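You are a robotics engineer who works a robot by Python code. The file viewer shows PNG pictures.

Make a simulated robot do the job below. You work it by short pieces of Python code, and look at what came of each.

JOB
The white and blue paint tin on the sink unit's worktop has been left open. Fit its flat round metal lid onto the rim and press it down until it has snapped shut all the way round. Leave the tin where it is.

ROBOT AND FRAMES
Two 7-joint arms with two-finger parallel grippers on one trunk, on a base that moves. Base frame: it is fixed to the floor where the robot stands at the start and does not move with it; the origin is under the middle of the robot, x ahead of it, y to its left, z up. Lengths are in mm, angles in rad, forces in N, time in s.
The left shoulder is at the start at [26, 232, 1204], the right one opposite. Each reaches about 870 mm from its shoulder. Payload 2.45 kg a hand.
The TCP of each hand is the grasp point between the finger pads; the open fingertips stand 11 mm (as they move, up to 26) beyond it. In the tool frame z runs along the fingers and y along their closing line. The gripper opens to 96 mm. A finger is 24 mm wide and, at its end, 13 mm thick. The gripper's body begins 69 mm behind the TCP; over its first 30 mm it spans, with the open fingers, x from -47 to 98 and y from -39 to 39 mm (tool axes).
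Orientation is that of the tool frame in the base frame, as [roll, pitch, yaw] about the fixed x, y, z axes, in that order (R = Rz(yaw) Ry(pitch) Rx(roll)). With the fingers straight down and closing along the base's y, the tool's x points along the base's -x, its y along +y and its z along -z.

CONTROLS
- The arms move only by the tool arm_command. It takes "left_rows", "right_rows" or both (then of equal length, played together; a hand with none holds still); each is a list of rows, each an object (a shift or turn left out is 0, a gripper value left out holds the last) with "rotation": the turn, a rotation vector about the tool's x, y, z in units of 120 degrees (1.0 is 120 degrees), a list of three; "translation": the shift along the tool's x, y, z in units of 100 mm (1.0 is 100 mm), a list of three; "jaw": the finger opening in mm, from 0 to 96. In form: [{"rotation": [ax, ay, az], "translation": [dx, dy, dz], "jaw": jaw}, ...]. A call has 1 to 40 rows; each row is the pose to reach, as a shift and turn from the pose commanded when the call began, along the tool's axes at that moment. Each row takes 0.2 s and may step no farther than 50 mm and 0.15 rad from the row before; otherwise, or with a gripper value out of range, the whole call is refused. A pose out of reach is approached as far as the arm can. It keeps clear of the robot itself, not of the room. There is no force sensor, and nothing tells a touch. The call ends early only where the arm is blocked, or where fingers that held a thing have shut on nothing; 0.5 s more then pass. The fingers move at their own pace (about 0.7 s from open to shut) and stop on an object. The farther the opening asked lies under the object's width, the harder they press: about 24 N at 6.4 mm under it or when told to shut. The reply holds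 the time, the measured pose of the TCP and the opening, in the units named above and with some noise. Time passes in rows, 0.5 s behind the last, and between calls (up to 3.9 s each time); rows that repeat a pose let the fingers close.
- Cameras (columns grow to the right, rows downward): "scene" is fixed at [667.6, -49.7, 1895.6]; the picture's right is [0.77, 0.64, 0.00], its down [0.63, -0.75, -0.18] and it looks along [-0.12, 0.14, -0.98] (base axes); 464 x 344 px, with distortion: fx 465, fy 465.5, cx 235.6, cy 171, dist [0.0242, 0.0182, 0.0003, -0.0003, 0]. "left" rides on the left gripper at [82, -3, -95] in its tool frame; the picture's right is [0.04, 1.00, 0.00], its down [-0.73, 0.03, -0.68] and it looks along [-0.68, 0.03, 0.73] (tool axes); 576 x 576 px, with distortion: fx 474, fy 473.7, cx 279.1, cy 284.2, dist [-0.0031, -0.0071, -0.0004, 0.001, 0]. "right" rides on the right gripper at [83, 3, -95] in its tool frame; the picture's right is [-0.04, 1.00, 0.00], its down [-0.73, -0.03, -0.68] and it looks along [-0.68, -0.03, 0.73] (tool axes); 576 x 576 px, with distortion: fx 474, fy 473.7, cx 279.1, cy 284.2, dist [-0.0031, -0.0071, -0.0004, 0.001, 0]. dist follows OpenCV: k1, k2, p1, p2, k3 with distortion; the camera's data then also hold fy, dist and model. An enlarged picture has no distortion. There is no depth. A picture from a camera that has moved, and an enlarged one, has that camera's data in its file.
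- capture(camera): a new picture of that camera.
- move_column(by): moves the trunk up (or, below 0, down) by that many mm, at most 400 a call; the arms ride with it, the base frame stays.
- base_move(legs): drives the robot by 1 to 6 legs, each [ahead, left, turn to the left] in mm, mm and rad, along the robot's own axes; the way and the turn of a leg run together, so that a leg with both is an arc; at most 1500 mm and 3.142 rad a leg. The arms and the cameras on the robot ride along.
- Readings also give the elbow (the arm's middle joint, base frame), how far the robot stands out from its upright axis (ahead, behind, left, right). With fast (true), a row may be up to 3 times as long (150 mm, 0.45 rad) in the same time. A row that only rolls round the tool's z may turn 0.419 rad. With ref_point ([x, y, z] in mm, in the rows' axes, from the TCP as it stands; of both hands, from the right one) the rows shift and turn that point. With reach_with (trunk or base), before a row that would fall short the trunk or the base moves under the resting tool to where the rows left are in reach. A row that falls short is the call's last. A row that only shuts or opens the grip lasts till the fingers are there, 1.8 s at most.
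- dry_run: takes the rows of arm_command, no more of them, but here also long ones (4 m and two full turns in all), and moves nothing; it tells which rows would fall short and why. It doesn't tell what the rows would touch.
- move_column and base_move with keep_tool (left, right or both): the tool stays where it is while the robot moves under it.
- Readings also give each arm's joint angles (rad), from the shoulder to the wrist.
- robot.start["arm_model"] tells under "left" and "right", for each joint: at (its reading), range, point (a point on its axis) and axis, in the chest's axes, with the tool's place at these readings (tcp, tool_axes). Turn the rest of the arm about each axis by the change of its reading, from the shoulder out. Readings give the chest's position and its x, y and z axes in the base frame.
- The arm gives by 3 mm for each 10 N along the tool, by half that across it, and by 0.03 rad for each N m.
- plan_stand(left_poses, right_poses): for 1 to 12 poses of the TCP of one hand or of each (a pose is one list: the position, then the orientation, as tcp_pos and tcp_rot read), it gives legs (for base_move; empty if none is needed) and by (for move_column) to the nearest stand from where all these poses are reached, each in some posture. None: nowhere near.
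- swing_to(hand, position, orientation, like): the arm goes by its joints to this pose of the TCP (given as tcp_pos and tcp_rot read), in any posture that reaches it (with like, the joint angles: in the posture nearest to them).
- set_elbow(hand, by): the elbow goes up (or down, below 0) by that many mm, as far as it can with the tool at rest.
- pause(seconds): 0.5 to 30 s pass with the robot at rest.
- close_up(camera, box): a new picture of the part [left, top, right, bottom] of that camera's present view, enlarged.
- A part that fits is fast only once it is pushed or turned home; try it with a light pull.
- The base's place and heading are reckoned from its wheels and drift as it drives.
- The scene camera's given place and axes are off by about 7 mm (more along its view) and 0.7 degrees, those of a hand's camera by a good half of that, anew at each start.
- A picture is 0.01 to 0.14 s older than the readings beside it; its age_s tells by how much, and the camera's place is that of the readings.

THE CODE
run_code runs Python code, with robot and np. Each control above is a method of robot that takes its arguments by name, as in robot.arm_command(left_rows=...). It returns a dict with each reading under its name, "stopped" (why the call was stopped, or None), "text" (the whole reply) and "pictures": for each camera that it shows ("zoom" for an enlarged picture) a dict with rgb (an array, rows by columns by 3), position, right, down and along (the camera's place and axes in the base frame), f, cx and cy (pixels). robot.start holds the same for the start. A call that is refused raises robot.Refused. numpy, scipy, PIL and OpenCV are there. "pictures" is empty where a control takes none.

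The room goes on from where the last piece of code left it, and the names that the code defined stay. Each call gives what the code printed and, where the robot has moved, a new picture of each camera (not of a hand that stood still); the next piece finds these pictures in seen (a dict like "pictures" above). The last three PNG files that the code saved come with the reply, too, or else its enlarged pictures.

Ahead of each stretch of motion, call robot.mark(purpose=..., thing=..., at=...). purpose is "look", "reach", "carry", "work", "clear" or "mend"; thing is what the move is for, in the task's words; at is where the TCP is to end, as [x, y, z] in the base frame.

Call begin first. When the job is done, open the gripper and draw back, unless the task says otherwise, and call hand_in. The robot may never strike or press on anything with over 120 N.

Request:
begin()

```text
The code runs in /workdir/runs/start0.
time: 0.0
left_tcp_pos: [352.5, 152.0, 1170.9]
left_tcp_rot: [3.141, -0.002, -3.141]
left_finger_gap: 96.1
left_joint angles: [2.063, 0.787, -1.525, 2.131, 2.046, -1.705, 1.384]
left_elbow: [259.9, 454.3, 1321.7]
right_tcp_pos: [460.3, -139.2, 1235.5]
right_tcp_rot: [-3.142, -0.002, 3.141]
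right_finger_gap: 95.8
right_joint angles: [1.916, 0.56, -1.292, 1.618, -1.258, 1.99, -1.979]
right_elbow: [313.8, -389.9, 1305.8]
trunk travel left (down, up): [-372.0, 195.0]
robot x, y, heading: [-0.2, -0.2, -0.002]
stands out: [509.0, 307.0, 520.0, 465.0]
chest position: [10.4, 0.6, 1205.1]
chest axes: [[0.9994, 0.0, -0.0336], [0.0, 1.0, -0.0003], [0.0336, 0.0003, 0.9994]]
at 0 s; pictures: scene, right, left
```

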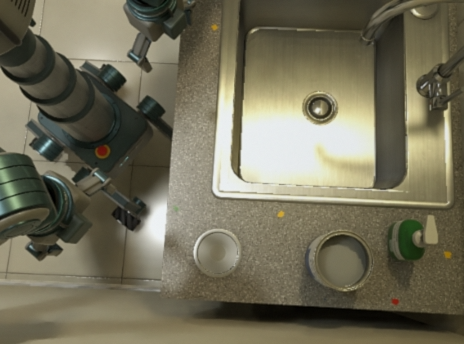

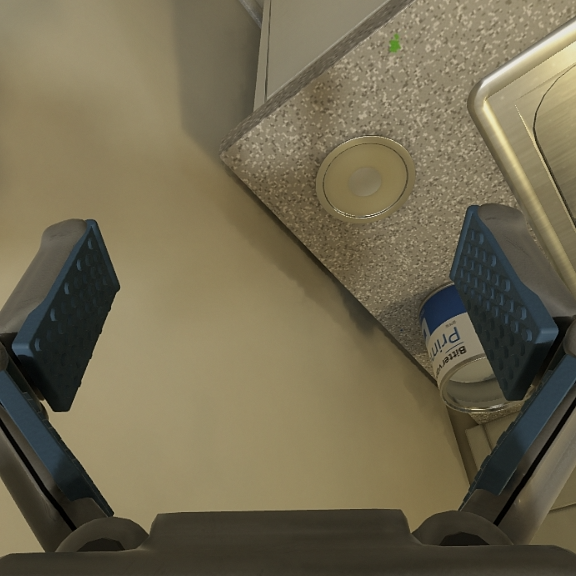

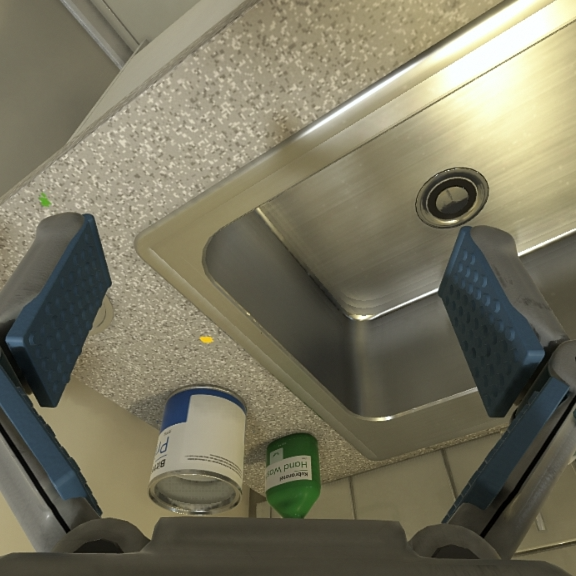

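```python
import numpy as np, cv2
from PIL import Image
s=robot.start
print({k:(v if k not in('pictures','text') else None) for k,v in s.items()})
for c,p in s['pictures'].items():
    print(c,{k:v for k,v in p.items() if k!='rgb'})
z1=robot.close_up(camera='scene',box=[180,215,260,295])['pictures']['zoom']
z2=robot.close_up(camera='scene',box=[295,215,385,305])['pictures']['zoom']
z3=robot.close_up(camera='right',box=[305,120,425,240])['pictures']['zoom']
for z in (z1,z2,z3): print({k:v for k,v in z.items() if k!='rgb'}, z['rgb'].shape)
```

```text
{'stopped': None, 'text': None, 'time': 0.0, 'left_tcp_pos': [352.5, 152.0, 1170.9], 'left_tcp_rot': [3.141, -0.002, -3.141], 'left_finger_gap': 96.1, 'left_joint angles': [2.063, 0.787, -1.525, 2.131, 2.046, -1.705, 1.384], 'left_elbow': [259.9, 454.3, 1321.7], 'right_tcp_pos': [460.3, -139.2, 1235.5], 'right_tcp_rot': [-3.142, -0.002, 3.141], 'right_finger_gap': 95.8, 'right_joint angles': [1.916, 0.56, -1.292, 1.618, -1.258, 1.99, -1.979], 'right_elbow': [313.8, -389.9, 1305.8], 'trunk travel left (down, up)': [-372.0, 195.0], 'robot x, y, heading': [-0.2, -0.2, -0.002], 'stands out': [509.0, 307.0, 520.0, 465.0], 'chest position': [10.4, 0.6, 1205.1], 'chest axes': [[0.9994, 0.0, -0.0336], [0.0, 1.0, -0.0003], [0.0336, 0.0003, 0.9994]], 'pictures': None, 'arm_model': {'left': {'at': [2.06228, 0.78732, -1.52542, 2.13017, 2.04605, -1.70519, 1.38335], 'range': [[-1.15192, 2.96706], [-0.40143, 2.56563], [-2.56563, 2.56563], [0.03491, 2.51327], [-2.86234, 2.86234], [-2.00713, 2.00713], [-3.00197, 3.00197]], 'point': [[15.3, 161.1, 1.2], [15.3, 232.0, 1.2], [79.2, 305.0, 35.8], [246.7, 453.7, 127.9], [290.6, 361.9, 156.9], [329.4, 152.2, 187.2], [331.4, 152.2, 132.2]], 'axis': [[0.0, -1.0, -0.0003], [-0.4753, -0.0003, 0.8798],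 [-0.6209, -0.7084, -0.3357], [0.5032, -0.0318, -0.8636], [-0.18, 0.9736, -0.1407], [-0.9818, -0.1866, -0.0354], [-0.036, 0.0001, 0.9994]], 'slides': [False, False, False, False, False, False, False], 'tcp': [336.8, 152.2, -19.3], 'tool_axes': [[-0.9994, -0.0002, -0.036], [-0.0002, 1.0, -0.0001], [0.036, -0.0001, -0.9994]]}, 'right': {'at': [1.91655, 0.56095, -1.29102, 1.61862, -1.25838, 1.9902, -1.97851], 'range': [[-1.15192, 2.96706], [-0.40143, 2.56563], [-2.56563, 2.56563], [0.03491, 2.51327], [-2.86234, 2.86234], [-2.00713, 2.00713], [-3.00197, 3.00197]], 'point': [[15.3, -161.8, 1.1], [15.3, -232.7, 1.1], [97.2, -287.5, 30.9], [300.1, -390.6, 113.8], [360.0, -320.6, 165.9], [434.8, -140.0, 256.5], [436.8, -140.0, 201.5]], 'axis': [[0.0, -1.0, -0.0003], [0.3426, 0.0003, -0.9395], [0.7955, -0.532, 0.2899], [-0.4673, -0.2341, 0.8525], [0.3473, 0.8382, 0.4206], [-0.9173, 0.3968, -0.0332], [0.0364, 0.0005, -0.9993]], 'slides': [False, False, False, False, False, False, False], 'tcp': [442.3, -139.9, 50.0], 'tool_axes': [[-0.9993, 0.0002, -0.0364], [0.0002, 1.0, 0.0005], [0.0364, 0.0005, -0.9993]]}}}
scene {'position': array([ 667.6,  -49.7, 1895.6]), 'right': array([0.766 , 0.6428, 0.    ]), 'down': array([ 0.6318, -0.7528, -0.1846]), 'along': array([-0.1187,  0.1414, -0.9828]), 'f': 465.0, 'cx': 235.6, 'cy': 171.0, 'fy': 465.5, 'dist': array([ 0.0242,  0.0182,  0.0003, -0.0003,  0.    ]), 'model': 'radial', 'age_s': 0.076}
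right {'position': array([ 378.2, -136.5, 1331.7]), 'right': array([0.0418, 0.9991, 0.0015]), 'down': array([ 0.7345, -0.0317,  0.6779]), 'along': array([ 0.6773, -0.0272, -0.7352]), 'f': 474.0, 'cx': 279.1, 'cy': 284.2, 'fy': 473.7, 'dist': array([-0.0031, -0.0071, -0.0004,  0.001 ,  0.    ]), 'model': 'radial', 'age_s': 0.093}
left {'position': array([ 268.2,  149.9, 1267. ]), 'right': array([-0.0415,  0.9992, -0.0017]), 'down': array([0.7346, 0.0316, 0.6779]), 'along': array([ 0.6773,  0.0268, -0.7352]), 'f': 474.0, 'cx': 279.1, 'cy': 284.2, 'fy': 473.7, 'dist': array([-0.0031, -0.0071, -0.0004,  0.001 ,  0.    ]), 'model': 'radial', 'age_s': 0.086}
{'position': array([ 667.6,  -49.7, 1895.6]), 'right': array([0.766 , 0.6428, 0.    ]), 'down': array([ 0.6318, -0.7528, -0.1846]), 'along': array([-0.1187,  0.1414, -0.9828]), 'f': 2030.5, 'cx': 300.1, 'cy': -191.9, 'age_s': 0.076} (348, 464, 3)
{'position': array([ 667.6,  -49.7, 1895.6]), 'right': array([0.766 , 0.6428, 0.    ]), 'down': array([ 0.6318, -0.7528, -0.1846]), 'along': array([-0.1187,  0.1414, -0.9828]), 'f': 1805.2, 'cx': -172.2, 'cy': -170.3, 'age_s': 0.076} (348, 464, 3)
{'position': array([ 378.2, -136.5, 1331.7]), 'right': array([0.0418, 0.9991, 0.0015]), 'down': array([ 0.7345, -0.0317,  0.6779]), 'along': array([ 0.6773, -0.0272, -0.7352]), 'f': 2272.6, 'cx': -123.6, 'cy': 787.7, 'age_s': 0.093} (576, 576, 3)
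at 0 s; pictures: 002_zoom.png, 003_zoom.png, 004_zoom.png
```

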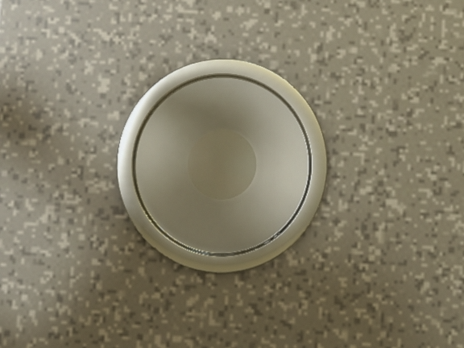

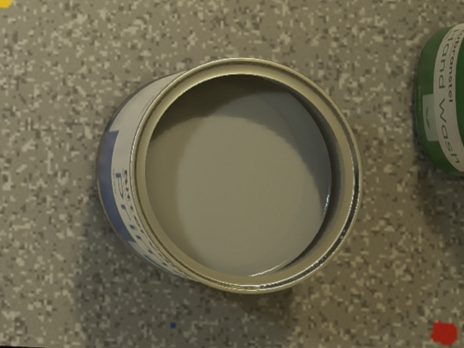

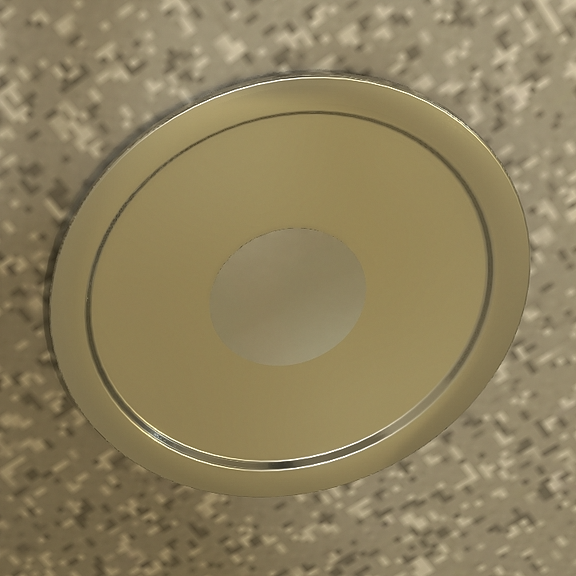

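```python
z4=robot.close_up(camera='left',box=[130,375,280,525])['pictures']['zoom']
z5=robot.close_up(camera='right',box=[400,275,550,425])['pictures']['zoom']
z6=robot.close_up(camera='scene',box=[150,150,464,344])['pictures']['zoom']
def ray(p,u,v):
    K=np.array([[p['f'],0,p['cx']],[0,p.get('fy',p['f']),p['cy']],[0,0,1]])
    d=p.get('dist',None)
    xy=cv2.undistortPoints(np.array([[[u,v]]],float),K,None if d is None else np.array(d))[0,0]
    r=np.array(p['right'])*xy[0]+np.array(p['down'])*xy[1]+np.array(p['along'])
    return np.array(p['position'],float),r/np.linalg.norm(r)
def tri(*obs):
    A=np.zeros((3,3));b=np.zeros(3);rs=[]
    for p,u,v in obs:
        o,d=ray(p,u,v);M=np.eye(3)-np.outer(d,d);A+=M;b+=M@o;rs.append((o,M))
    X=np.linalg.solve(A,b)
    return X,[round(float(np.linalg.norm(M@(X-o))),1) for o,M in rs]
def onz(p,u,v,z):
    o,d=ray(p,u,v);return o+d*(z-o[2])/d[2]
def proj(p,X):
    X=np.atleast_2d(X)-np.array(p['position'])
    c=np.stack([X@p['right'],X@p['down'],X@p['along']],1)
    K=np.array([[p['f'],0,p['cx']],[0,p.get('fy',p['f']),p['cy']],[0,0,1]])
    d=p.get('dist',np.zeros(5))
    return cv2.projectPoints(c,np.zeros(3),np.zeros(3),K,np.array(d,float))[0][:,0]
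P=s['pictures']
print('lid',tri((z1,222,164.5),(z3,288,297)))
print('green',tri((P['right'],395,44),(P['left'],45,201),(P['scene'],179,211)))
print('green',tri((P['right'],395,44),(P['left'],45,201)))
print('yellow',tri((P['left'],206.5,339.5),(P['scene'],280.5,214.5)))
```

```text
lid (array([630.65020196, -62.20239156, 910.26257749]), [2.6, 2.6])
green (array([507.25789511, -48.42908866, 906.05722494]), [6.2, 1.8, 4.9])
green (array([501.19522737, -45.76967593, 914.92928989]), [1.4, 1.4])
yellow (array([681.98263454,  82.44829578, 913.84225805]), [1.5, 1.5])
at 0 s; pictures: 005_zoom.png, 006_zoom.png, 007_zoom.png
```

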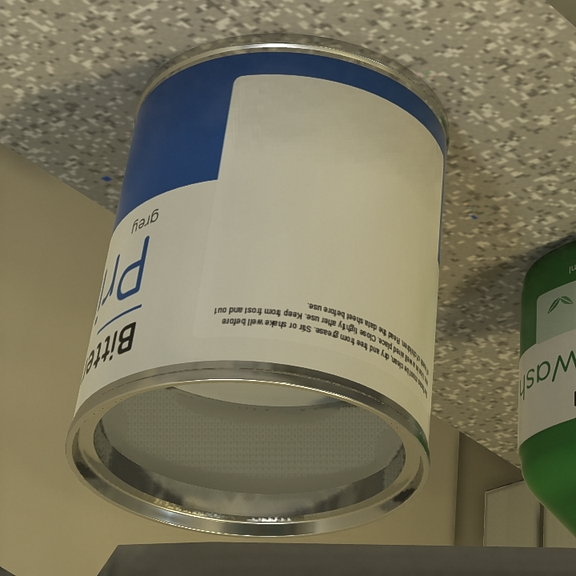

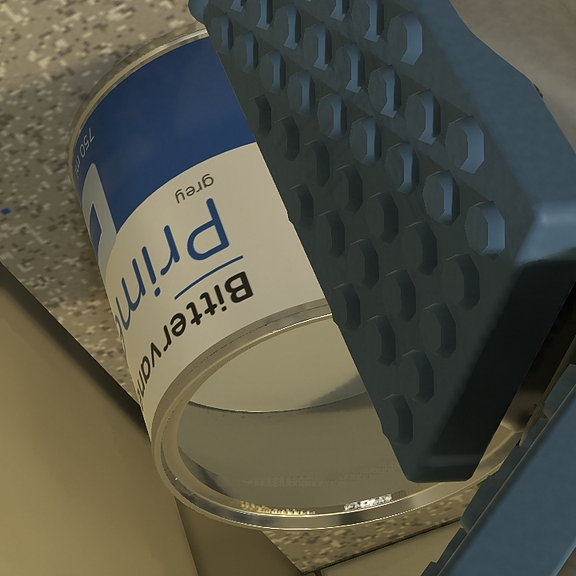

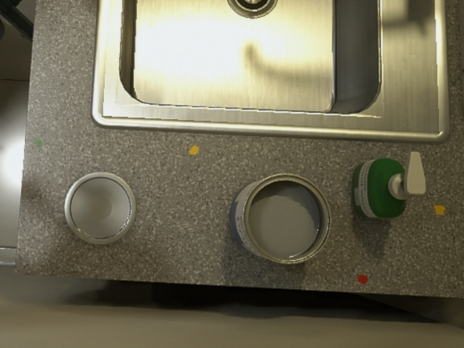

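```python
S=P['scene']
print('tin top',tri((z2,247,176),(z4,248,452)))
for n,(u,v) in dict(corner=(161,294),front=(179,50),side=(463,315)).items(): print(n,onz(S,u,v,910))
print('corner R',onz(P['right'],221,157,912),onz(P['right'],436,385,912))
for n,(u,v) in dict(wall1=(10,279),wall2=(160,290),w1=(150,108),w2=(128,212),w3=(112,77),w4=(40,145)).items(): print(n,onz(S,u,v,0),onz(S,u,v,100))
z7=robot.close_up(camera='scene',box=[0,40,200,240])['pictures']['zoom']
z8=robot.close_up(camera='scene',box=[0,170,232,344])['pictures']['zoom']
z9=robot.close_up(camera='right',box=[140,0,440,300])['pictures']['zoom']
```

```text
tin top (array([ 821.14306644,   74.53900277, 1028.44208887]), [0.3, 0.3])
corner [ 596.15940455 -202.37899282  910.        ]
front [271.59096938 222.95790042 910.        ]
side [1090.37300872  161.03173701  910.        ]
corner R [ 595.44555174 -201.12991831  912.        ] [980.67863019  74.39551738 912.        ]
wall1 [  35.66734894 -679.7606335     0.        ] [  69.00416319 -646.52257518  100.        ]
wall2 [ 517.00562446 -334.52052353    0.        ] [ 524.95004183 -319.49517411  100.        ]
w1 [-14.98787713 197.66971467   0.        ] [ 21.02119004 184.6200357  100.        ]
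w2 [ 212.04210416 -188.68534052    0.        ] [ 236.07448947 -181.35334323  100.        ]
w3 [-232.29029599  196.17710159    0.        ] [-184.81771233  183.20616355  100.        ]
w4 [-257.03007544 -216.75913408    0.        ] [-208.25237575 -207.94613904  100.        ]
at 0 s; pictures: 008_zoom.png, 009_zoom.png, 010_zoom.png
```

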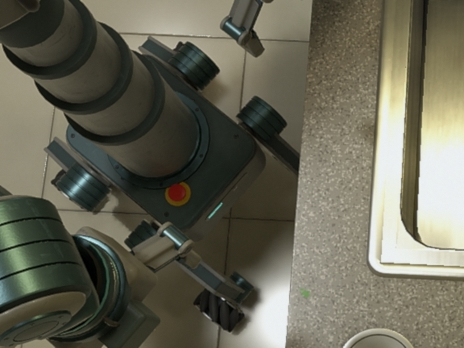

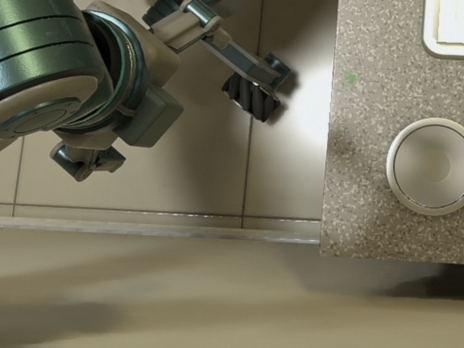

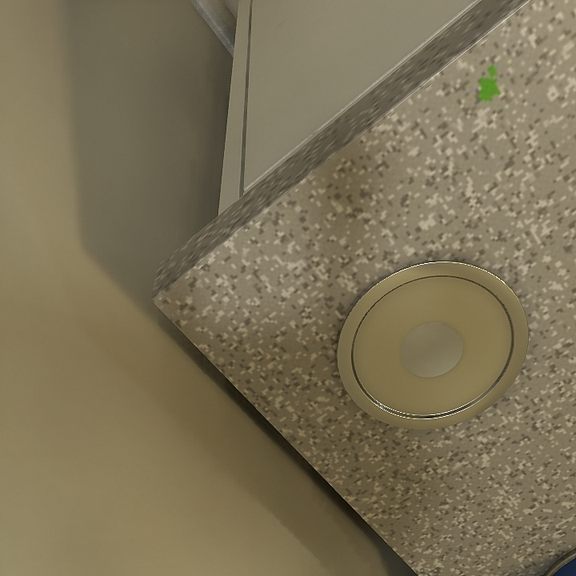

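```python
from scipy.spatial.transform import Rotation as Rot
def Rm(r): return Rot.from_euler('xyz',r).as_matrix()
def tool_pt(st,p,u,v,y,h='left'):
    R=Rm(st[h+'_tcp_rot']);t=np.array(st[h+'_tcp_pos'])
    o,d=ray(p,u,v);o=R.T@(o-t);d=R.T@d
    return o+d*(y-o[1])/d[1]
for uv,y in [((95,216),-48),((111,280),-48),((462,229),48),((439,293),48),((56,406),-48),((488,415),48)]:
    print(uv,tool_pt(s,P['left'],*uv,y).round(1))
U=np.array([.8,.6,0]);V=np.array([-.6,.8,0])
Rg=np.stack([V,U,[0,0,-1]],1); eul=Rot.from_matrix(Rg).as_euler('xyz');print(eul)
lid=np.array([630,-62,912.]);tin=np.array([821,74.5,1028.])
poses=[list(lid-45*U+[0,0,25])+list(eul),list(tin-45*U+[0,0,60])+list(eul),list(tin+45*U+[0,0,10])+list(eul)]
print(robot.plan_stand(left_poses=[[float(a) for a in p] for p in poses]))
za=robot.close_up(camera='left',box=[0,190,140,330])['pictures']['zoom']
zb=robot.close_up(camera='left',box=[0,0,220,220])['pictures']['zoom']
zc=robot.close_up(camera='right',box=[310,125,370,185])['pictures']['zoom']
```

```text
(95, 216) [ 10.7 -48.    8.1]
(111, 280) [-11.5 -48.    7.3]
(462, 229) [13.7 48.   3.9]
(439, 293) [-8.9 48.   3.4]
(56, 406) [ -8.8 -48.  -37.3]
(488, 415) [ -6.4  48.  -38.4]
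[3.14159265 0.         2.21429744]
{'stopped': None, 'text': 'legs: [[150.0, 0.0, 0.0], [0.0, 0.0, -1.047]]\nby: 0.0', 'legs': [[150.0, 0.0, 0.0], [0.0, 0.0, -1.047]], 'by': 0.0, 'pictures': {}}
at 0 s; pictures: scene, 012_zoom.png, 013_zoom.png, 014_zoom.png
```

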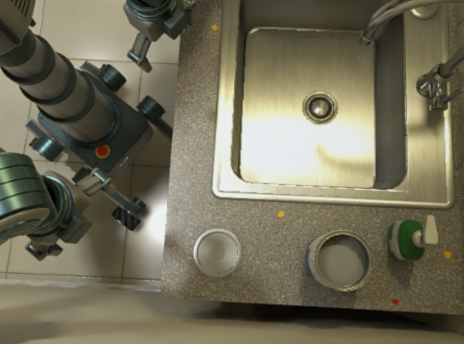

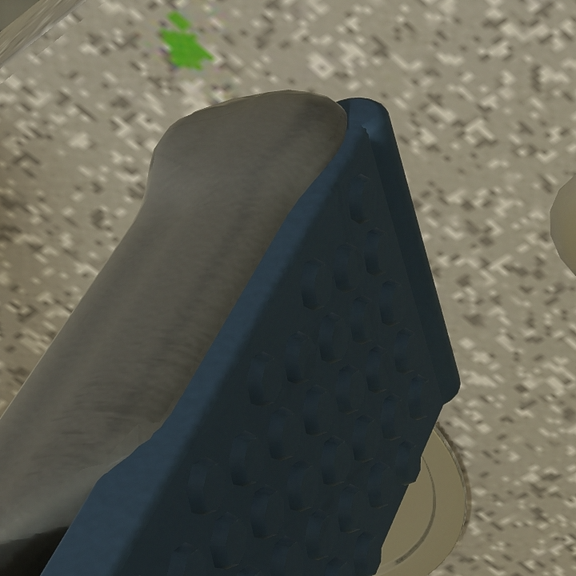

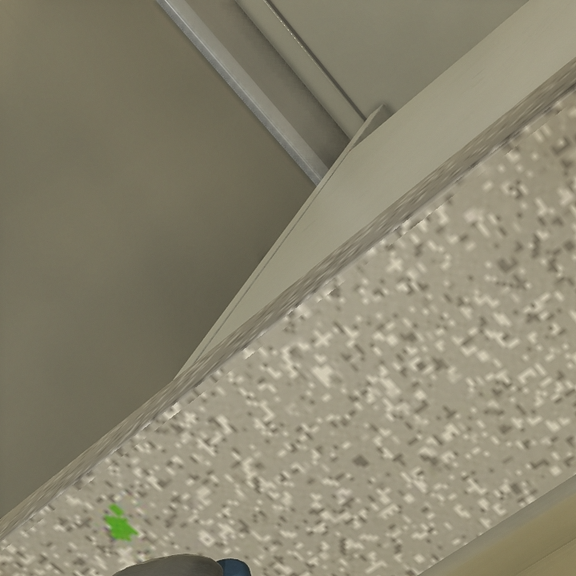

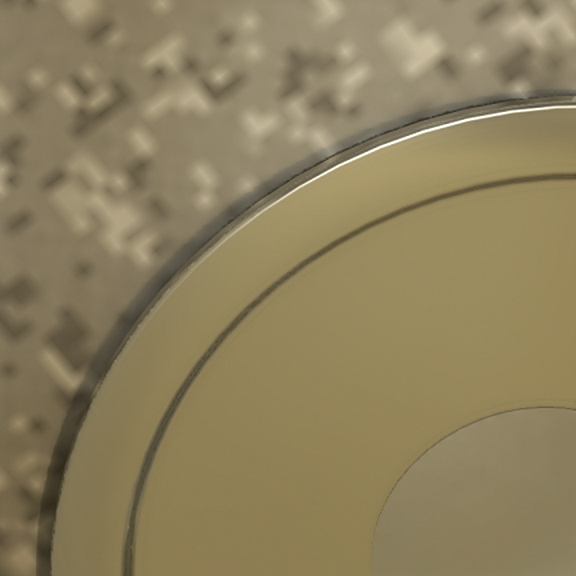

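```python
robot.mark(purpose='reach',thing='flat round metal lid',at=[354,-182,1171])
r=robot.base_move(legs=[[17,67,-1.047]])
print(r['text'])
```

```text
time: 3.2
left_tcp_pos: [352.4, -184.7, 1170.1]
left_tcp_rot: [-3.141, -0.001, 2.084]
left_finger_gap: 96.1
left_joint angles: [2.061, 0.787, -1.525, 2.129, 2.047, -1.705, 1.384]
left_elbow: [569.1, 42.7, 1323.4]
right_tcp_pos: [150.8, -422.1, 1235.6]
right_tcp_rot: [-3.14, -0.003, 2.084]
right_finger_gap: 95.8
right_joint angles: [1.916, 0.56, -1.292, 1.618, -1.258, 1.991, -1.979]
right_elbow: [-139.2, -420.7, 1308.3]
trunk travel left (down, up): [-372.0, 195.0]
robot x, y, heading: [47.1, 46.3, -1.054]
stands out: [509.0, 311.0, 520.0, 465.0]
chest position: [52.3, 38.0, 1204.0]
chest axes: [[0.4902, -0.871, -0.0336], [0.8715, 0.4905, -0.0005], [0.0169, -0.029, 0.9994]]
at 3 s; pictures: scene, right, left
```

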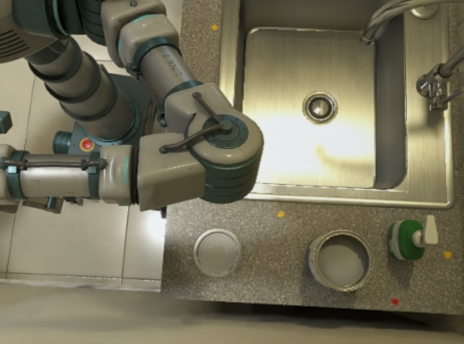

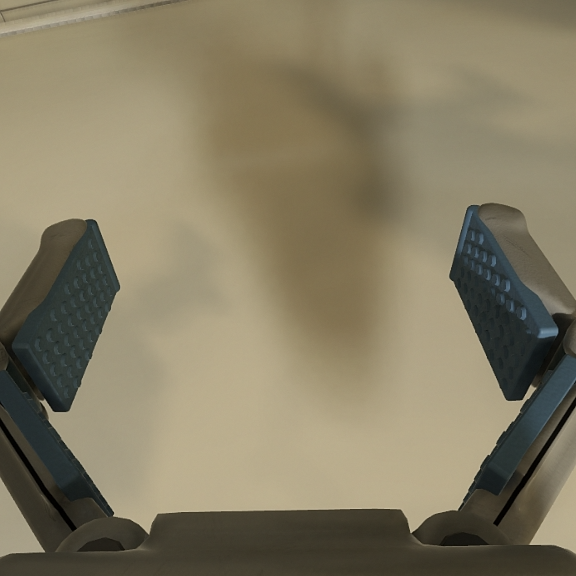

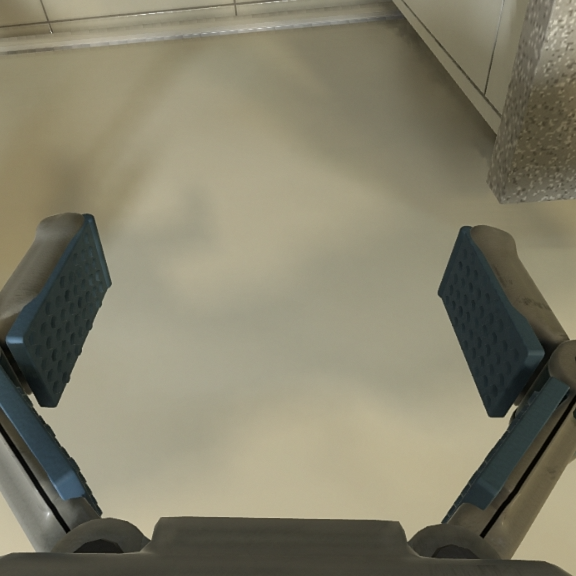

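```python
st=r
LOG=[]
def pose(st): return np.array(st['left_tcp_pos'],float),Rm(st['left_tcp_rot'])
cmd=list(pose(st))
def mkrows(pts,R=None,jaw=None,vmax=42,jaw0=None,n=None,smooth=True):
    p0,R0=cmd
    if R is None:R=R0
    pts=np.vstack([p0]+[np.array(p,float) for p in pts])
    if smooth and len(pts)>2:
        for _ in range(3):
            q=[pts[0]]
            for a,b in zip(pts[:-1],pts[1:]): q+= [.75*a+.25*b,.25*a+.75*b]
            pts=np.array(q+[pts[-1]])
    L=np.r_[0,np.cumsum(np.linalg.norm(np.diff(pts,axis=0),axis=1))]
    rv=Rot.from_matrix(R0.T@R).as_rotvec()
    if n is None: n=int(max(2,np.ceil(1.3*L[-1]/vmax),np.ceil(1.3*np.linalg.norm(rv)/.13)))
    t=np.arange(1,n+1)/n; f=.5*t+.5*(1-np.cos(np.pi*t))/2
    rows=[]
    for a in f:
        p=np.array([np.interp(a*L[-1],L,pts[:,i]) for i in range(3)]) if L[-1]>0 else p0
        row=dict(translation=[float(x) for x in R0.T@(p-p0)/100],rotation=[float(x) for x in a*rv/np.radians(120)])
        if jaw is not None: row['jaw']=float(jaw if jaw0 is None else jaw0+(jaw-jaw0)*a)
        rows.append(row)
    return rows,pts[-1],R
def go(pts,R=None,**k):
    global st
    rows,p,R=mkrows(pts,R,**k)
    st=robot.arm_command(left_rows=rows)
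    cmd[0]=p;cmd[1]=R;LOG.append(st)
    print('stopped',st['stopped'],'cmd',p.round(1),'tcp',st['left_tcp_pos'],st['left_tcp_rot'],'gap',st['left_finger_gap'],'elbow',st['left_elbow'],'t',st['time'])
    return st
tgt=lid+46*U+25*V+[0,0,115]
rows,_,_=mkrows([tgt],Rg,jaw=30,jaw0=96)
print(robot.dry_run(left_rows=rows)['text'])
print(robot.dry_run(left_rows=mkrows([tgt,lid+46*U+[0,0,25],lid+46*U+[0,0,170],tin+46*U+[0,0,60],tin+46*U+[0,0,0]],Rg,smooth=False)[0])['text'])
robot.mark(purpose='reach',thing='flat round metal lid',at=[float(a) for a in tgt])
go([tgt],Rg,jaw=30,jaw0=96)
print(st['text'])
```

```text
every row is in reach
every row is in reach
stopped None cmd [ 651.8  -14.4 1027. ] tcp [650.2, -14.3, 1029.7] [3.139, 0.004, 2.21] gap 29.6 elbow [565.7, 295.0, 1204.8] t 6.7
time: 6.7
left_tcp_pos: [650.2, -14.3, 1029.7]
left_tcp_rot: [3.139, 0.004, 2.21]
left_finger_gap: 29.6
left_joint angles: [1.733, 1.621, -1.592, 1.979, 1.604, -1.672, 0.485]
left_elbow: [565.7, 295.0, 1204.8]
right_tcp_pos: [150.8, -421.0, 1237.1]
right_tcp_rot: [-3.139, -0.003, 2.084]
right_finger_gap: 95.8
right_joint angles: [1.915, 0.562, -1.292, 1.616, -1.26, 1.991, -1.983]
right_elbow: [-142.4, -419.4, 1308.4]
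left joints allow a turn about the tool's z of: [3.491, -2.443]
trunk travel left (down, up): [-372.0, 195.0]
robot x, y, heading: [47.1, 46.4, -1.054]
stands out: [509.0, 311.0, 642.0, 464.0]
chest position: [54.5, 38.2, 1204.6]
chest axes: [[0.4908, -0.8707, -0.033], [0.8711, 0.4911, -0.0019], [0.0178, -0.0278, 0.9995]]
at 7 s; pictures: scene, left
```

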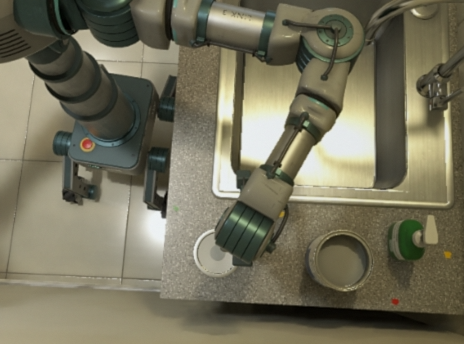

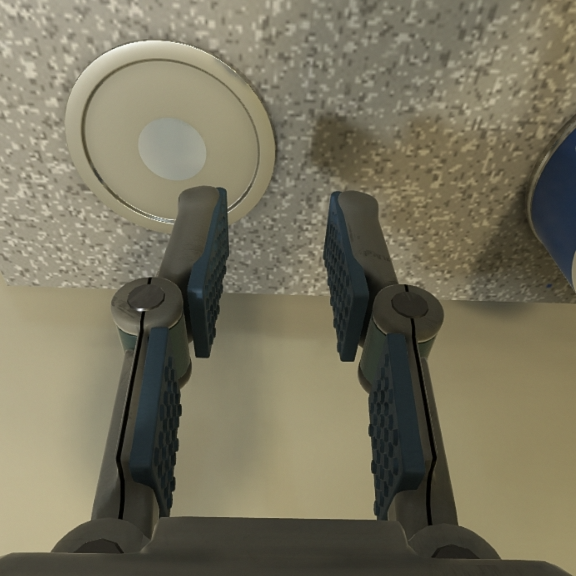

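```python
stA=st; PA=seen['left']
zA=robot.close_up(camera='left',box=[55,22,285,252])['pictures']['zoom']
zA2=robot.close_up(camera='left',box=[95,150,191,246])['pictures']['zoom']
zt=robot.close_up(camera='scene',box=[290,0,464,130])['pictures']['zoom']
```

```text
at 7 s; pictures: 022_zoom.png, 023_zoom.png, 024_zoom.png
```

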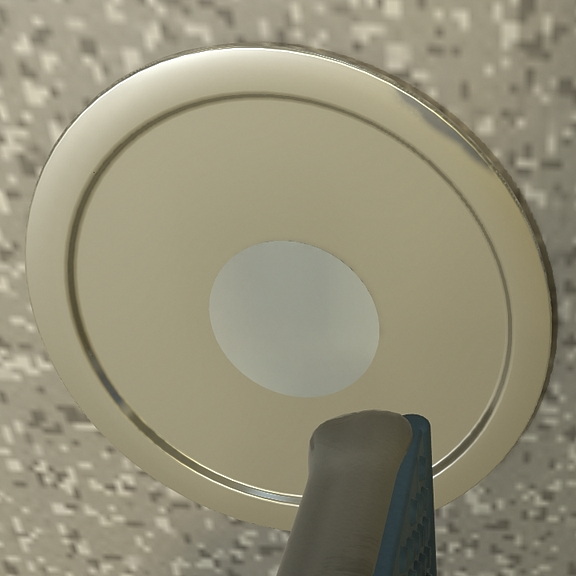

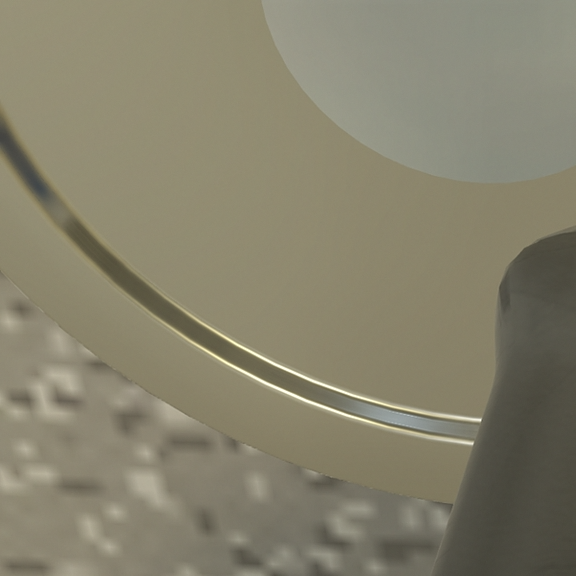

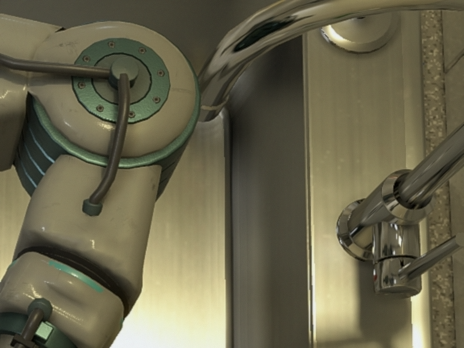

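```python
from scipy.optimize import least_squares
from scipy.ndimage import map_coordinates, gaussian_filter
def ortho(p,c,z,half=80,res=.25):
    a=np.arange(-half,half,res);gu,gv=np.meshgrid(a,-a)
    X=np.array([c[0],c[1],z])+gu[...,None]*U+gv[...,None]*V
    uv=proj(p,X.reshape(-1,3)).reshape(gu.shape+(2,)).astype(np.float32)
    return cv2.remap(p['rgb'],uv[...,0],uv[...,1],cv2.INTER_CUBIC)
ims=[ortho(p,lid,910) for p in (z1,P['right'],PA)]
Image.fromarray(np.hstack(ims)).save('o.png')
zf=robot.close_up(camera='left',box=[170,165,390,385])['pictures']['zoom']
Image.fromarray(zf['rgb']).save('zf.png')
zg=robot.close_up(camera='left',box=[190,45,286,141])['pictures']['zoom']
Image.fromarray(zg['rgb']).save('zg.png')
```

```text
at 7 s; pictures: o.png, zf.png, zg.png
```

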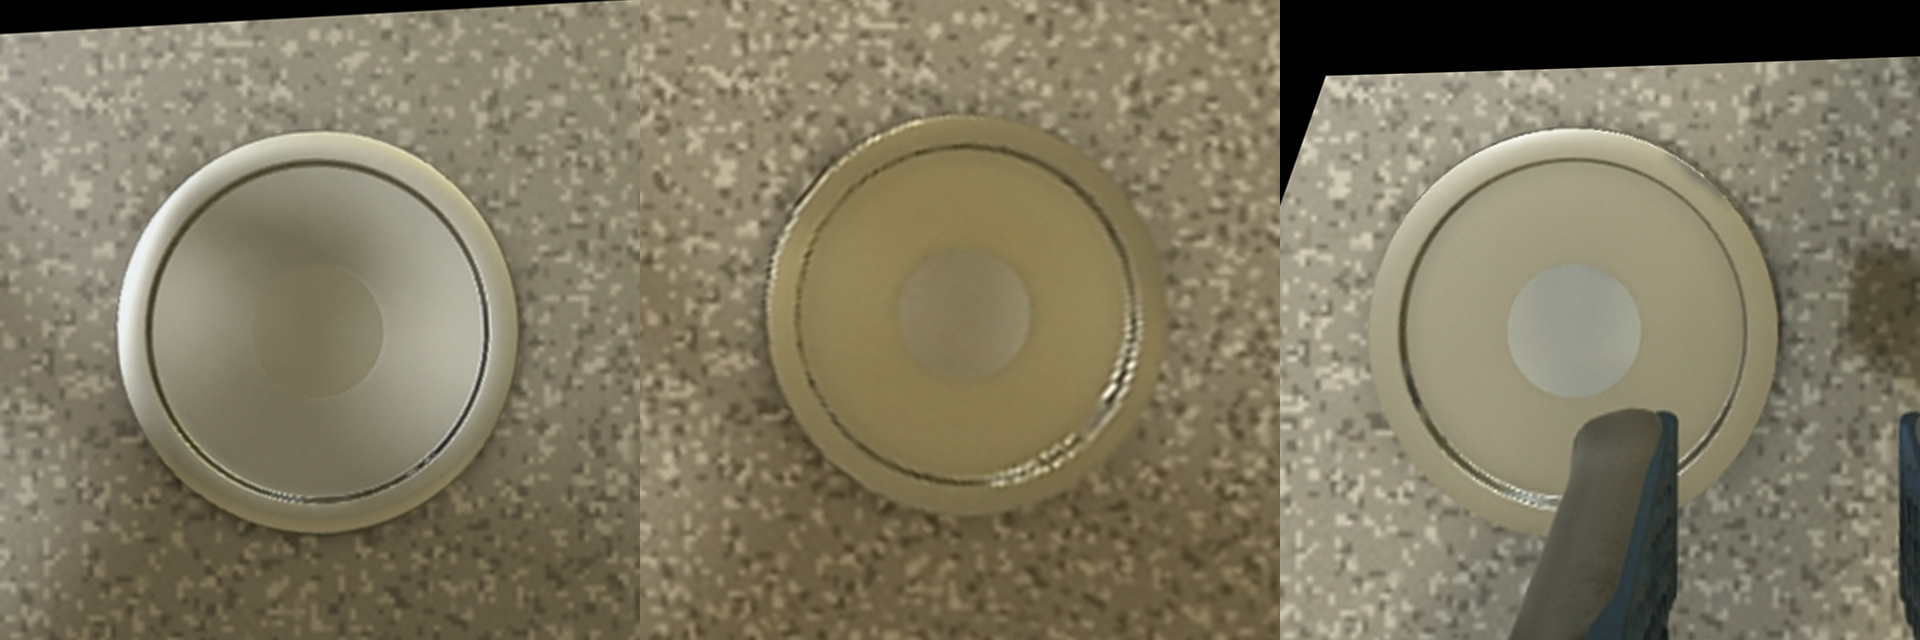

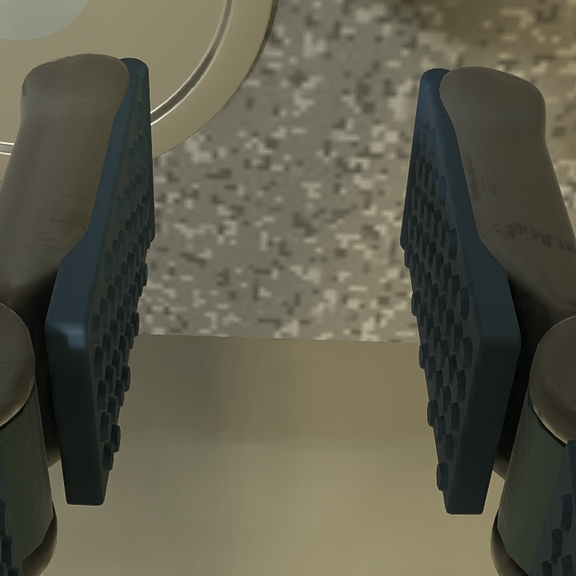

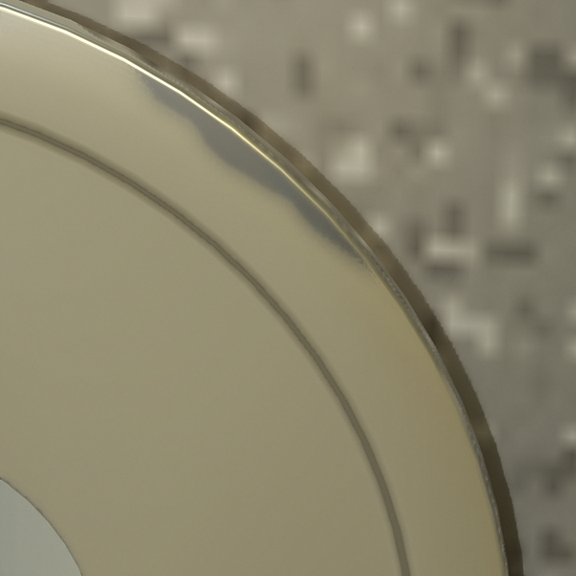

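```python
def gray(im):
    g=cv2.cvtColor(im,cv2.COLOR_RGB2GRAY).astype(np.float32)
    return (gaussian_filter(g,1.0)-gaussian_filter(g,8))/(gaussian_filter(g,8)+5)
def matches(pa,pb,c,z=908,half=160,res=.5,w=18,sr=30,thr=.62,step=24):
    A=ortho(pa,c,z,half,res);B=ortho(pb,c,z,half,res);ga,gb=gray(A),gray(B);N=len(ga);out=[];D=[]
    for i in range(w+sr,N-w-sr,step):
        for j in range(w+sr,N-w-sr,step):
            if (A[i-w-4:i+w+4,j-w-4:j+w+4].sum(2)==0).any():continue
            t=ga[i-w:i+w+1,j-w:j+w+1]
            if t.std()<.02:continue
            m=cv2.matchTemplate(gb[i-w-sr:i+w+sr+1,j-w-sr:j+w+sr+1],t,cv2.TM_CCOEFF_NORMED)
            y,x=np.unravel_index(m.argmax(),m.shape)
            if m[y,x]<thr or min(x,y)==0 or max(x,y)==2*sr:continue
            m2=m.copy();m2[max(0,y-6):y+7,max(0,x-6):x+7]=-1
            if m2.max()>m[y,x]-.22:continue
            dx=.5*(m[y,x-1]-m[y,x+1])/(m[y,x-1]-2*m[y,x]+m[y,x+1]);dy=.5*(m[y-1,x]-m[y+1,x])/(m[y-1,x]-2*m[y,x]+m[y+1,x])
            W=lambda jj,ii:np.array([c[0],c[1],z])+(-half+jj*res)*U+(half-ii*res)*V
            out.append(np.r_[proj(pa,W(j,i))[0],proj(pb,W(j+x+dx-sr,i+y+dy-sr))[0]]);D.append([j,i,j+x+dx-sr,i+y+dy-sr])
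    if len(out)<6:return np.zeros((0,4))
    D=np.array(D,np.float32);H,inl=cv2.findHomography(D[:,:2],D[:,2:],cv2.RANSAC,1.0)
    return np.array(out)[inl[:,0]>0]
def camdirs(p,uv):
    K=np.array([[p['f'],0,p['cx']],[0,p.get('fy',p['f']),p['cy']],[0,0,1]]);d=p.get('dist',None)
    xy=cv2.undistortPoints(np.array(uv,float).reshape(-1,1,2),K,None if d is None else np.array(d))[:,0]
    return np.c_[xy,np.ones(len(xy))]
def tag(p,cam,moved): p['cam']=cam;p['moved']=moved;return p
for p in (S,z1,z2,z6): tag(p,'scene',0)
for p in (P['right'],z3,z5,z9): tag(p,'right',0)
for p in (P['left'],z4,zb,za): tag(p,'left',0)
for p in (PA,zA,zA2,zf,zg): tag(p,'left',1)
# parameters: scene 6, right 6, left 6, odometry 3, worktop z ; frame = readings after the base move
def corr(p,x):
    i={'scene':0,'right':6,'left':12}[p['cam']]
    R=np.stack([p['right'],p['down'],p['along']],1);u_,_,v_=np.linalg.svd(R);R=u_@v_
    o=np.array(p['position'])+R@x[i:i+3];R=R@Rot.from_rotvec(x[i+3:i+6]).as_matrix()
    if not p['moved']:
        Q=Rot.from_rotvec([0,0,x[20]]).as_matrix();o=Q@o+[x[18],x[19],0];R=Q@R
    q=dict(p);q.update(position=o,right=R[:,0],down=R[:,1],along=R[:,2],R=R);return q
def hit(q,dirs,z):
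    d=dirs@q['R'].T;return q['position']+d*((z-q['position'][2])/d[:,2])[:,None]
PAIRS=[]
def addpair(a,b,c,**k):
    m=matches(a,b,c,**k);print(len(m),end=' ')
    if len(m):PAIRS.append((a,b,camdirs(a,m[:,:2]),camdirs(b,m[:,2:])))
for a,b,c in [(z1,PA,lid),(z6,PA,lid+60*U),(z1,z9,lid),(z9,PA,lid),(z6,P['right'],lid),(z6,P['left'],lid+80*V),(P['right'],P['left'],lid+100*V-50*U),(z2,z4,tin),(z9,zb,lid),(z2,PA,tin-50*U)]: addpair(a,b,c)
sig=np.r_[[5,5,10],[.009]*3,[3,3,4],[.005]*3,[3,3,4],[.005]*3,8,8,.02,50]
x0=np.r_[np.zeros(21),910]
def resid(x):
    r=[(x-x0)/sig]
    for a,b,da,db in PAIRS:
        r.append(((hit(corr(a,x),da,x[21])-hit(corr(b,x),db,x[21]))[:,:2]).ravel()/(.3*np.sqrt(max(len(da),6)/6)))
    return np.concatenate(r)
sol=least_squares(resid,x0,x_scale=sig);X=sol.x
np.set_printoptions(suppress=True,precision=4,linewidth=150)
print();print(X);print(np.sqrt(np.diag(np.linalg.inv(sol.jac.T@sol.jac))))
for a,b,da,db in PAIRS: print(np.abs(hit(corr(a,X),da,X[21])-hit(corr(b,X),db,X[21])).mean(0)[:2],end=' ')
ims=[ortho(corr(p,X),lid,X[21],half=64,res=.2) for p in (z1,z3,zA)]
Image.fromarray(np.hstack(ims)).save('o.png')
```

```text
71 147 105 87 253 179 92 39 7 46 
[ -5.1594   3.8623  28.4284   0.0132  -0.0007   0.0084   3.8413   0.8941  -0.0713   0.0083   0.0031  -0.0029  -2.1297   1.8292  -2.0476   0.0107
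   0.0007   0.0012   4.1854   1.2805  -0.0067 921.8435]
[3.2896 3.6544 3.4584 0.0039 0.0032 0.0032 2.1186 2.1194 2.6135 0.0018 0.0027 0.0026 2.0473 2.1815 2.6195 0.001  0.0023 0.0024 2.0803 2.1887 0.001
 2.7655]
[0.1736 0.1151] [0.3578 0.1053] [0.0975 0.1063] [0.11   0.2123] [0.2628 0.1272] [0.2372 0.1709] [0.5976 0.0853] [0.185  0.0892] [2.3196 0.2666] [0.1194 0.0784]
at 7 s; pictures: o.png
```

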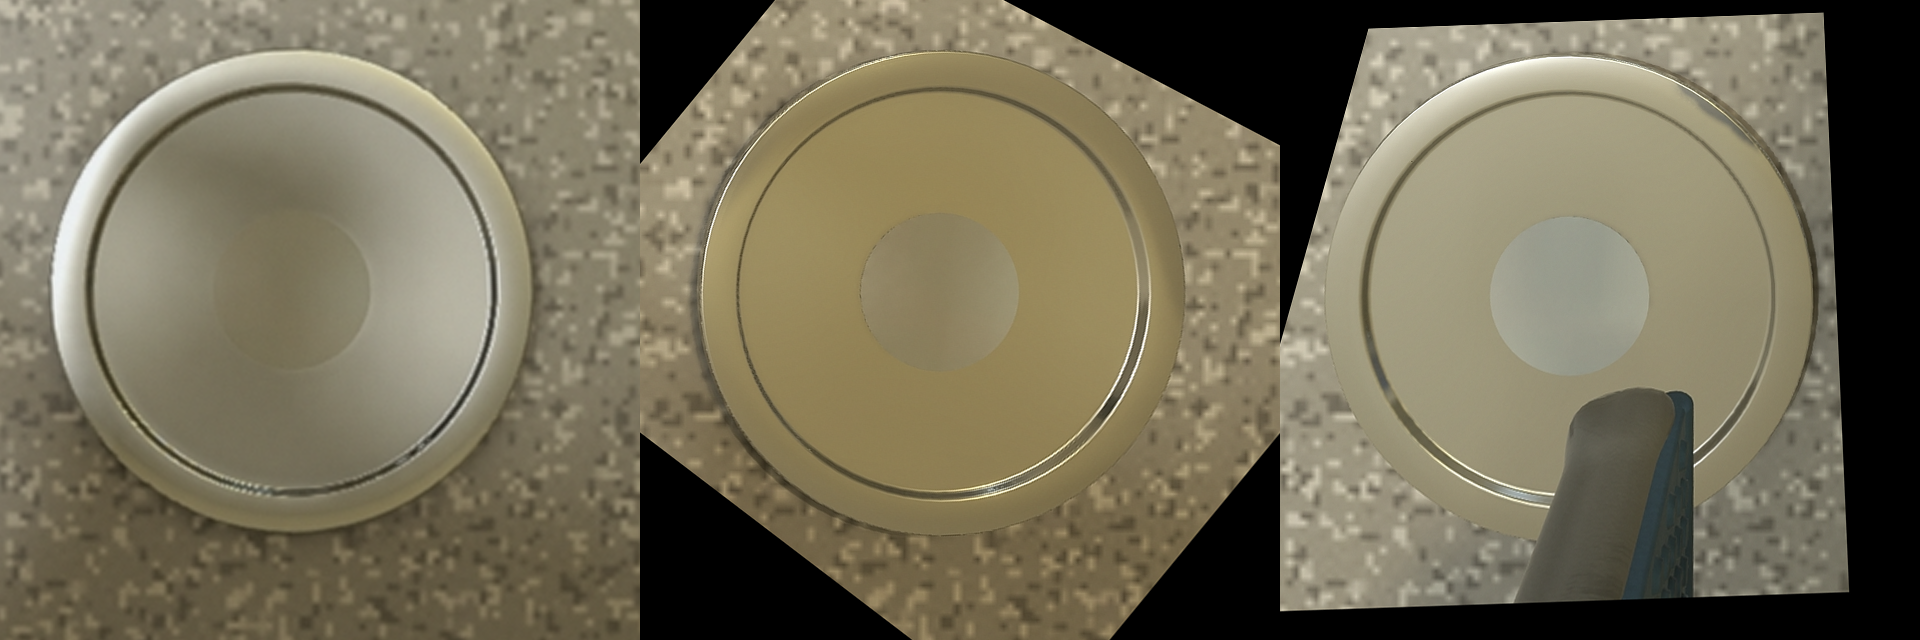

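```python
PAIRS.pop(8)
def solve(prune=True):
    global X
    for it in range(3):
        sol=least_squares(resid,x0,x_scale=sig,loss='soft_l1',f_scale=1.0);X=sol.x
        for k,(a,b,da,db) in enumerate(PAIRS):
            e=(hit(corr(a,X),da,X[21])-hit(corr(b,X),db,X[21]))[:,:2];e=np.linalg.norm(e-np.median(e,0),axis=1);ok=e<max(.6,3*np.median(e))
            if prune:PAIRS[k]=(a,b,da[ok],db[ok])
    sol=least_squares(resid,X,x_scale=sig);X=sol.x
    print(X);print(np.sqrt(np.diag(np.linalg.inv(sol.jac.T@sol.jac))))
    for a,b,da,db in PAIRS: print(len(da),np.abs(hit(corr(a,X),da,X[21])-hit(corr(b,X),db,X[21])).mean(0)[:2].round(2),end=' ')
solve()
print()
for stt,p in ((s,P['left']),(r,r['pictures'].get('left')),(stA,PA),(stA,zA),(stA,zf)):
    if p is None: continue
    t,R=pose(stt);print((R.T@(p['position']-t)).round(1),R.T@p['along'],R.T@p['right'],p['position'])
for uv,y in [((148,68),-15),((155,232),-15),((421,78),15),((401,243),15),((103,503),-15),((447,512),15),((88,335),-15),((481,345),15)]:
    print(uv,[tool_pt(stA,zf,*uv,y*k).round(1) for k in (1,1.1)])
```

```text
[ -0.3804  -2.1722  14.6452   0.0018  -0.0008   0.0102   0.4529   1.1199  -0.8564   0.0032   0.0003  -0.0019  -1.0329   0.0157  -0.0159   0.0068
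  -0.0001  -0.0006  -1.3715  -0.8313  -0.003  914.7811]
[3.3686 3.7187 3.6429 0.004  0.0032 0.0032 2.1663 2.1242 2.617  0.0018 0.0028 0.0026 2.0688 2.1935 2.632  0.001  0.0023 0.0024 2.1282 2.2073 0.001
 2.8528]
71 [0.19 0.06] 147 [0.35 0.05] 105 [0.18 0.11] 87 [0.07 0.08] 253 [0.1  0.12] 179 [0.05 0.12] 92 [0.07 0.06] 39 [0.06 0.1 ] 46 [0.14 0.05] 
[ 84.5  -2.  -95.9] [-0.6788  0.026   0.7339] [0.0409 0.9992 0.0024] [ 268.2  149.9 1267. ]
[ 83.9  -2.8 -98. ] [-0.6768  0.027   0.7356] [0.0408 0.9992 0.0007] [ 597.5   51.5 1127.4]
[ 83.9  -2.8 -98. ] [-0.6768  0.027   0.7356] [0.0408 0.9992 0.0007] [ 597.5   51.5 1127.4]
[ 83.9  -2.8 -98. ] [-0.6768  0.027   0.7356] [0.0408 0.9992 0.0007] [ 597.5   51.5 1127.4]
(148, 68) [array([ 11. , -15. ,  19.8]), array([  2.1, -16.5,  34.3])]
(155, 232) [array([-12.5, -15. ,  20.4]), array([-24.3, -16.5,  35. ])]
(421, 78) [array([11. , 15. , 19.8]), array([ 4.9, 16.5, 29.8])]
(401, 243) [array([-11.2,  15. ,  18.3]), array([-19.3,  16.5,  28.1])]
(103, 503) [array([ -0.3, -15. , -31.4]), array([-10.6, -16.5, -23.2])]
(447, 512) [array([ -2.9,  15. , -29.2]), array([-10.3,  16.5, -23.4])]
(88, 335) [array([ 19.3, -15. , -31.1]), array([ 11.3, -16.5, -22.8])]
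(481, 345) [array([ 17.6,  15. , -29.1]), array([ 12. ,  16.5, -23.3])]
at 7 s; pictures: none, as the robot has not moved
```

```python
for i in range(5):
    c=robot.capture(camera='left');p=c['pictures']['left'];print(c.get('left_tcp_pos'),c.get('left_tcp_rot'),p['position'],p['along'],c.get('time'))
print(c.keys())
def polar(p,c,z,r0,r1,res=.1,na=360):
    a=np.arange(na)*2*np.pi/na;rr=np.arange(r0,r1,res)
    Xw=np.array([c[0],c[1],z])+rr[:,None,None]*(np.cos(a)[:,None]*U+np.sin(a)[:,None]*V)[None]
    uv=proj(p,Xw.reshape(-1,3)).reshape(len(rr),na,2).astype(np.float32)
    return cv2.remap(p['rgb'],uv[...,0],uv[...,1],cv2.INTER_CUBIC)
cl,e=tri((corr(z1,X),222,164.7),(corr(z3,X),288,296.5),(corr(zA,X),294.3,320.3));print(cl,e)
Image.fromarray(np.vstack([polar(corr(p,X),cl,cl[2]+1.3,36,54,.06,1000) for p in (z1,z3,zA)])).save('o.png')
```

```text
None None [ 597.5   51.5 1127.4] [ 0.4287 -0.5283 -0.7328] None
None None [ 597.5   51.5 1127.4] [ 0.4287 -0.5283 -0.7328] None
None None [ 597.5   51.5 1127.4] [ 0.4287 -0.5283 -0.7328] None
None None [ 597.5   51.5 1127.4] [ 0.4287 -0.5283 -0.7328] None
None None [ 597.5   51.5 1127.4] [ 0.4287 -0.5283 -0.7328] None
dict_keys(['stopped', 'text', 'taken', 'pictures'])
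[623.7487 -63.3508 916.412 ] [0.4, 0.4, 0.2]
at 7 s; pictures: o.png
```

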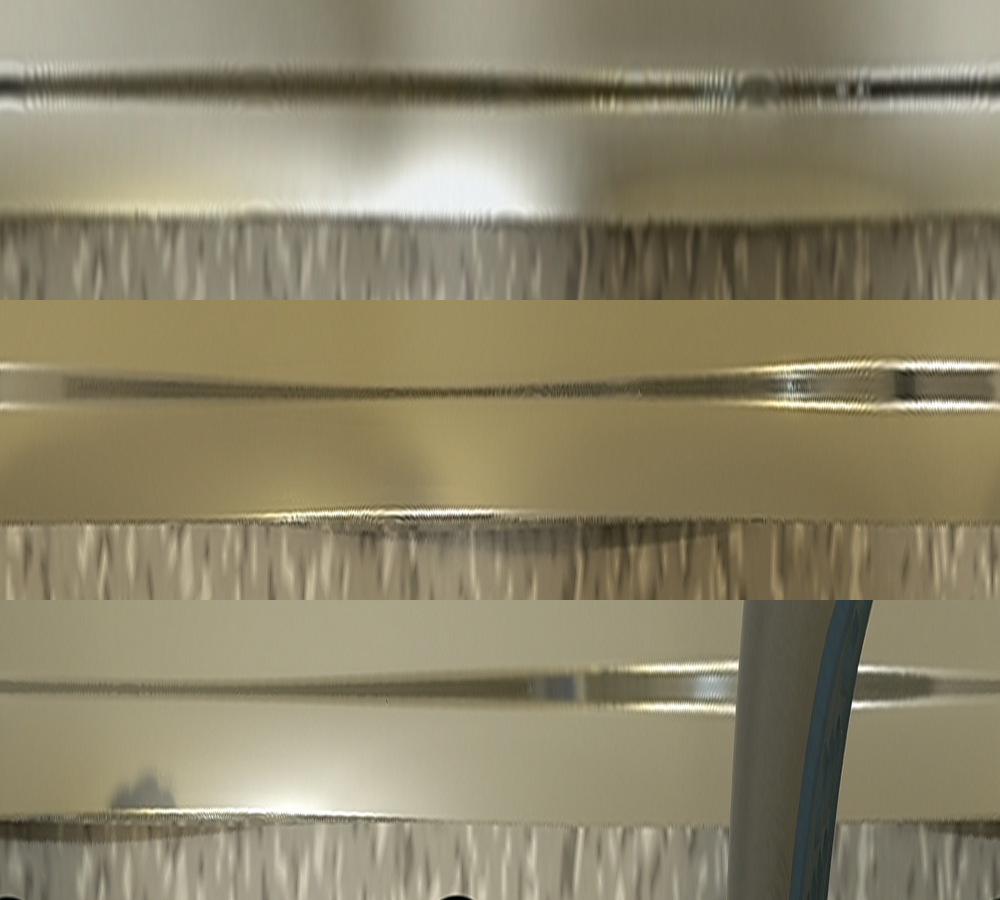

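```python
tgt=np.r_[cl[:2],940.]+25*V+[1,0,0]
robot.mark(purpose='reach',thing='flat round metal lid',at=[float(a) for a in tgt])
go([tgt],jaw=96,jaw0=30,n=5)
stB=st
PB=tag(robot.capture(camera='left')['pictures']['left'],'left',1)
zB1=tag(robot.close_up(camera='left',box=[50,195,190,335])['pictures']['zoom'],'left',1)
zB2=tag(robot.close_up(camera='left',box=[370,205,510,345])['pictures']['zoom'],'left',1)
print(PB['position'])
```

```text
stopped None cmd [609.7 -43.4 940. ] tcp [607.2, -42.7, 941.4] [3.139, 0.002, 2.219] gap 95.9 elbow [579.5, 271.9, 1197.0] t 8.2
[ 556.2   18.9 1037.1]
at 8 s; pictures: scene, left, 034_zoom.png, 035_zoom.png
```

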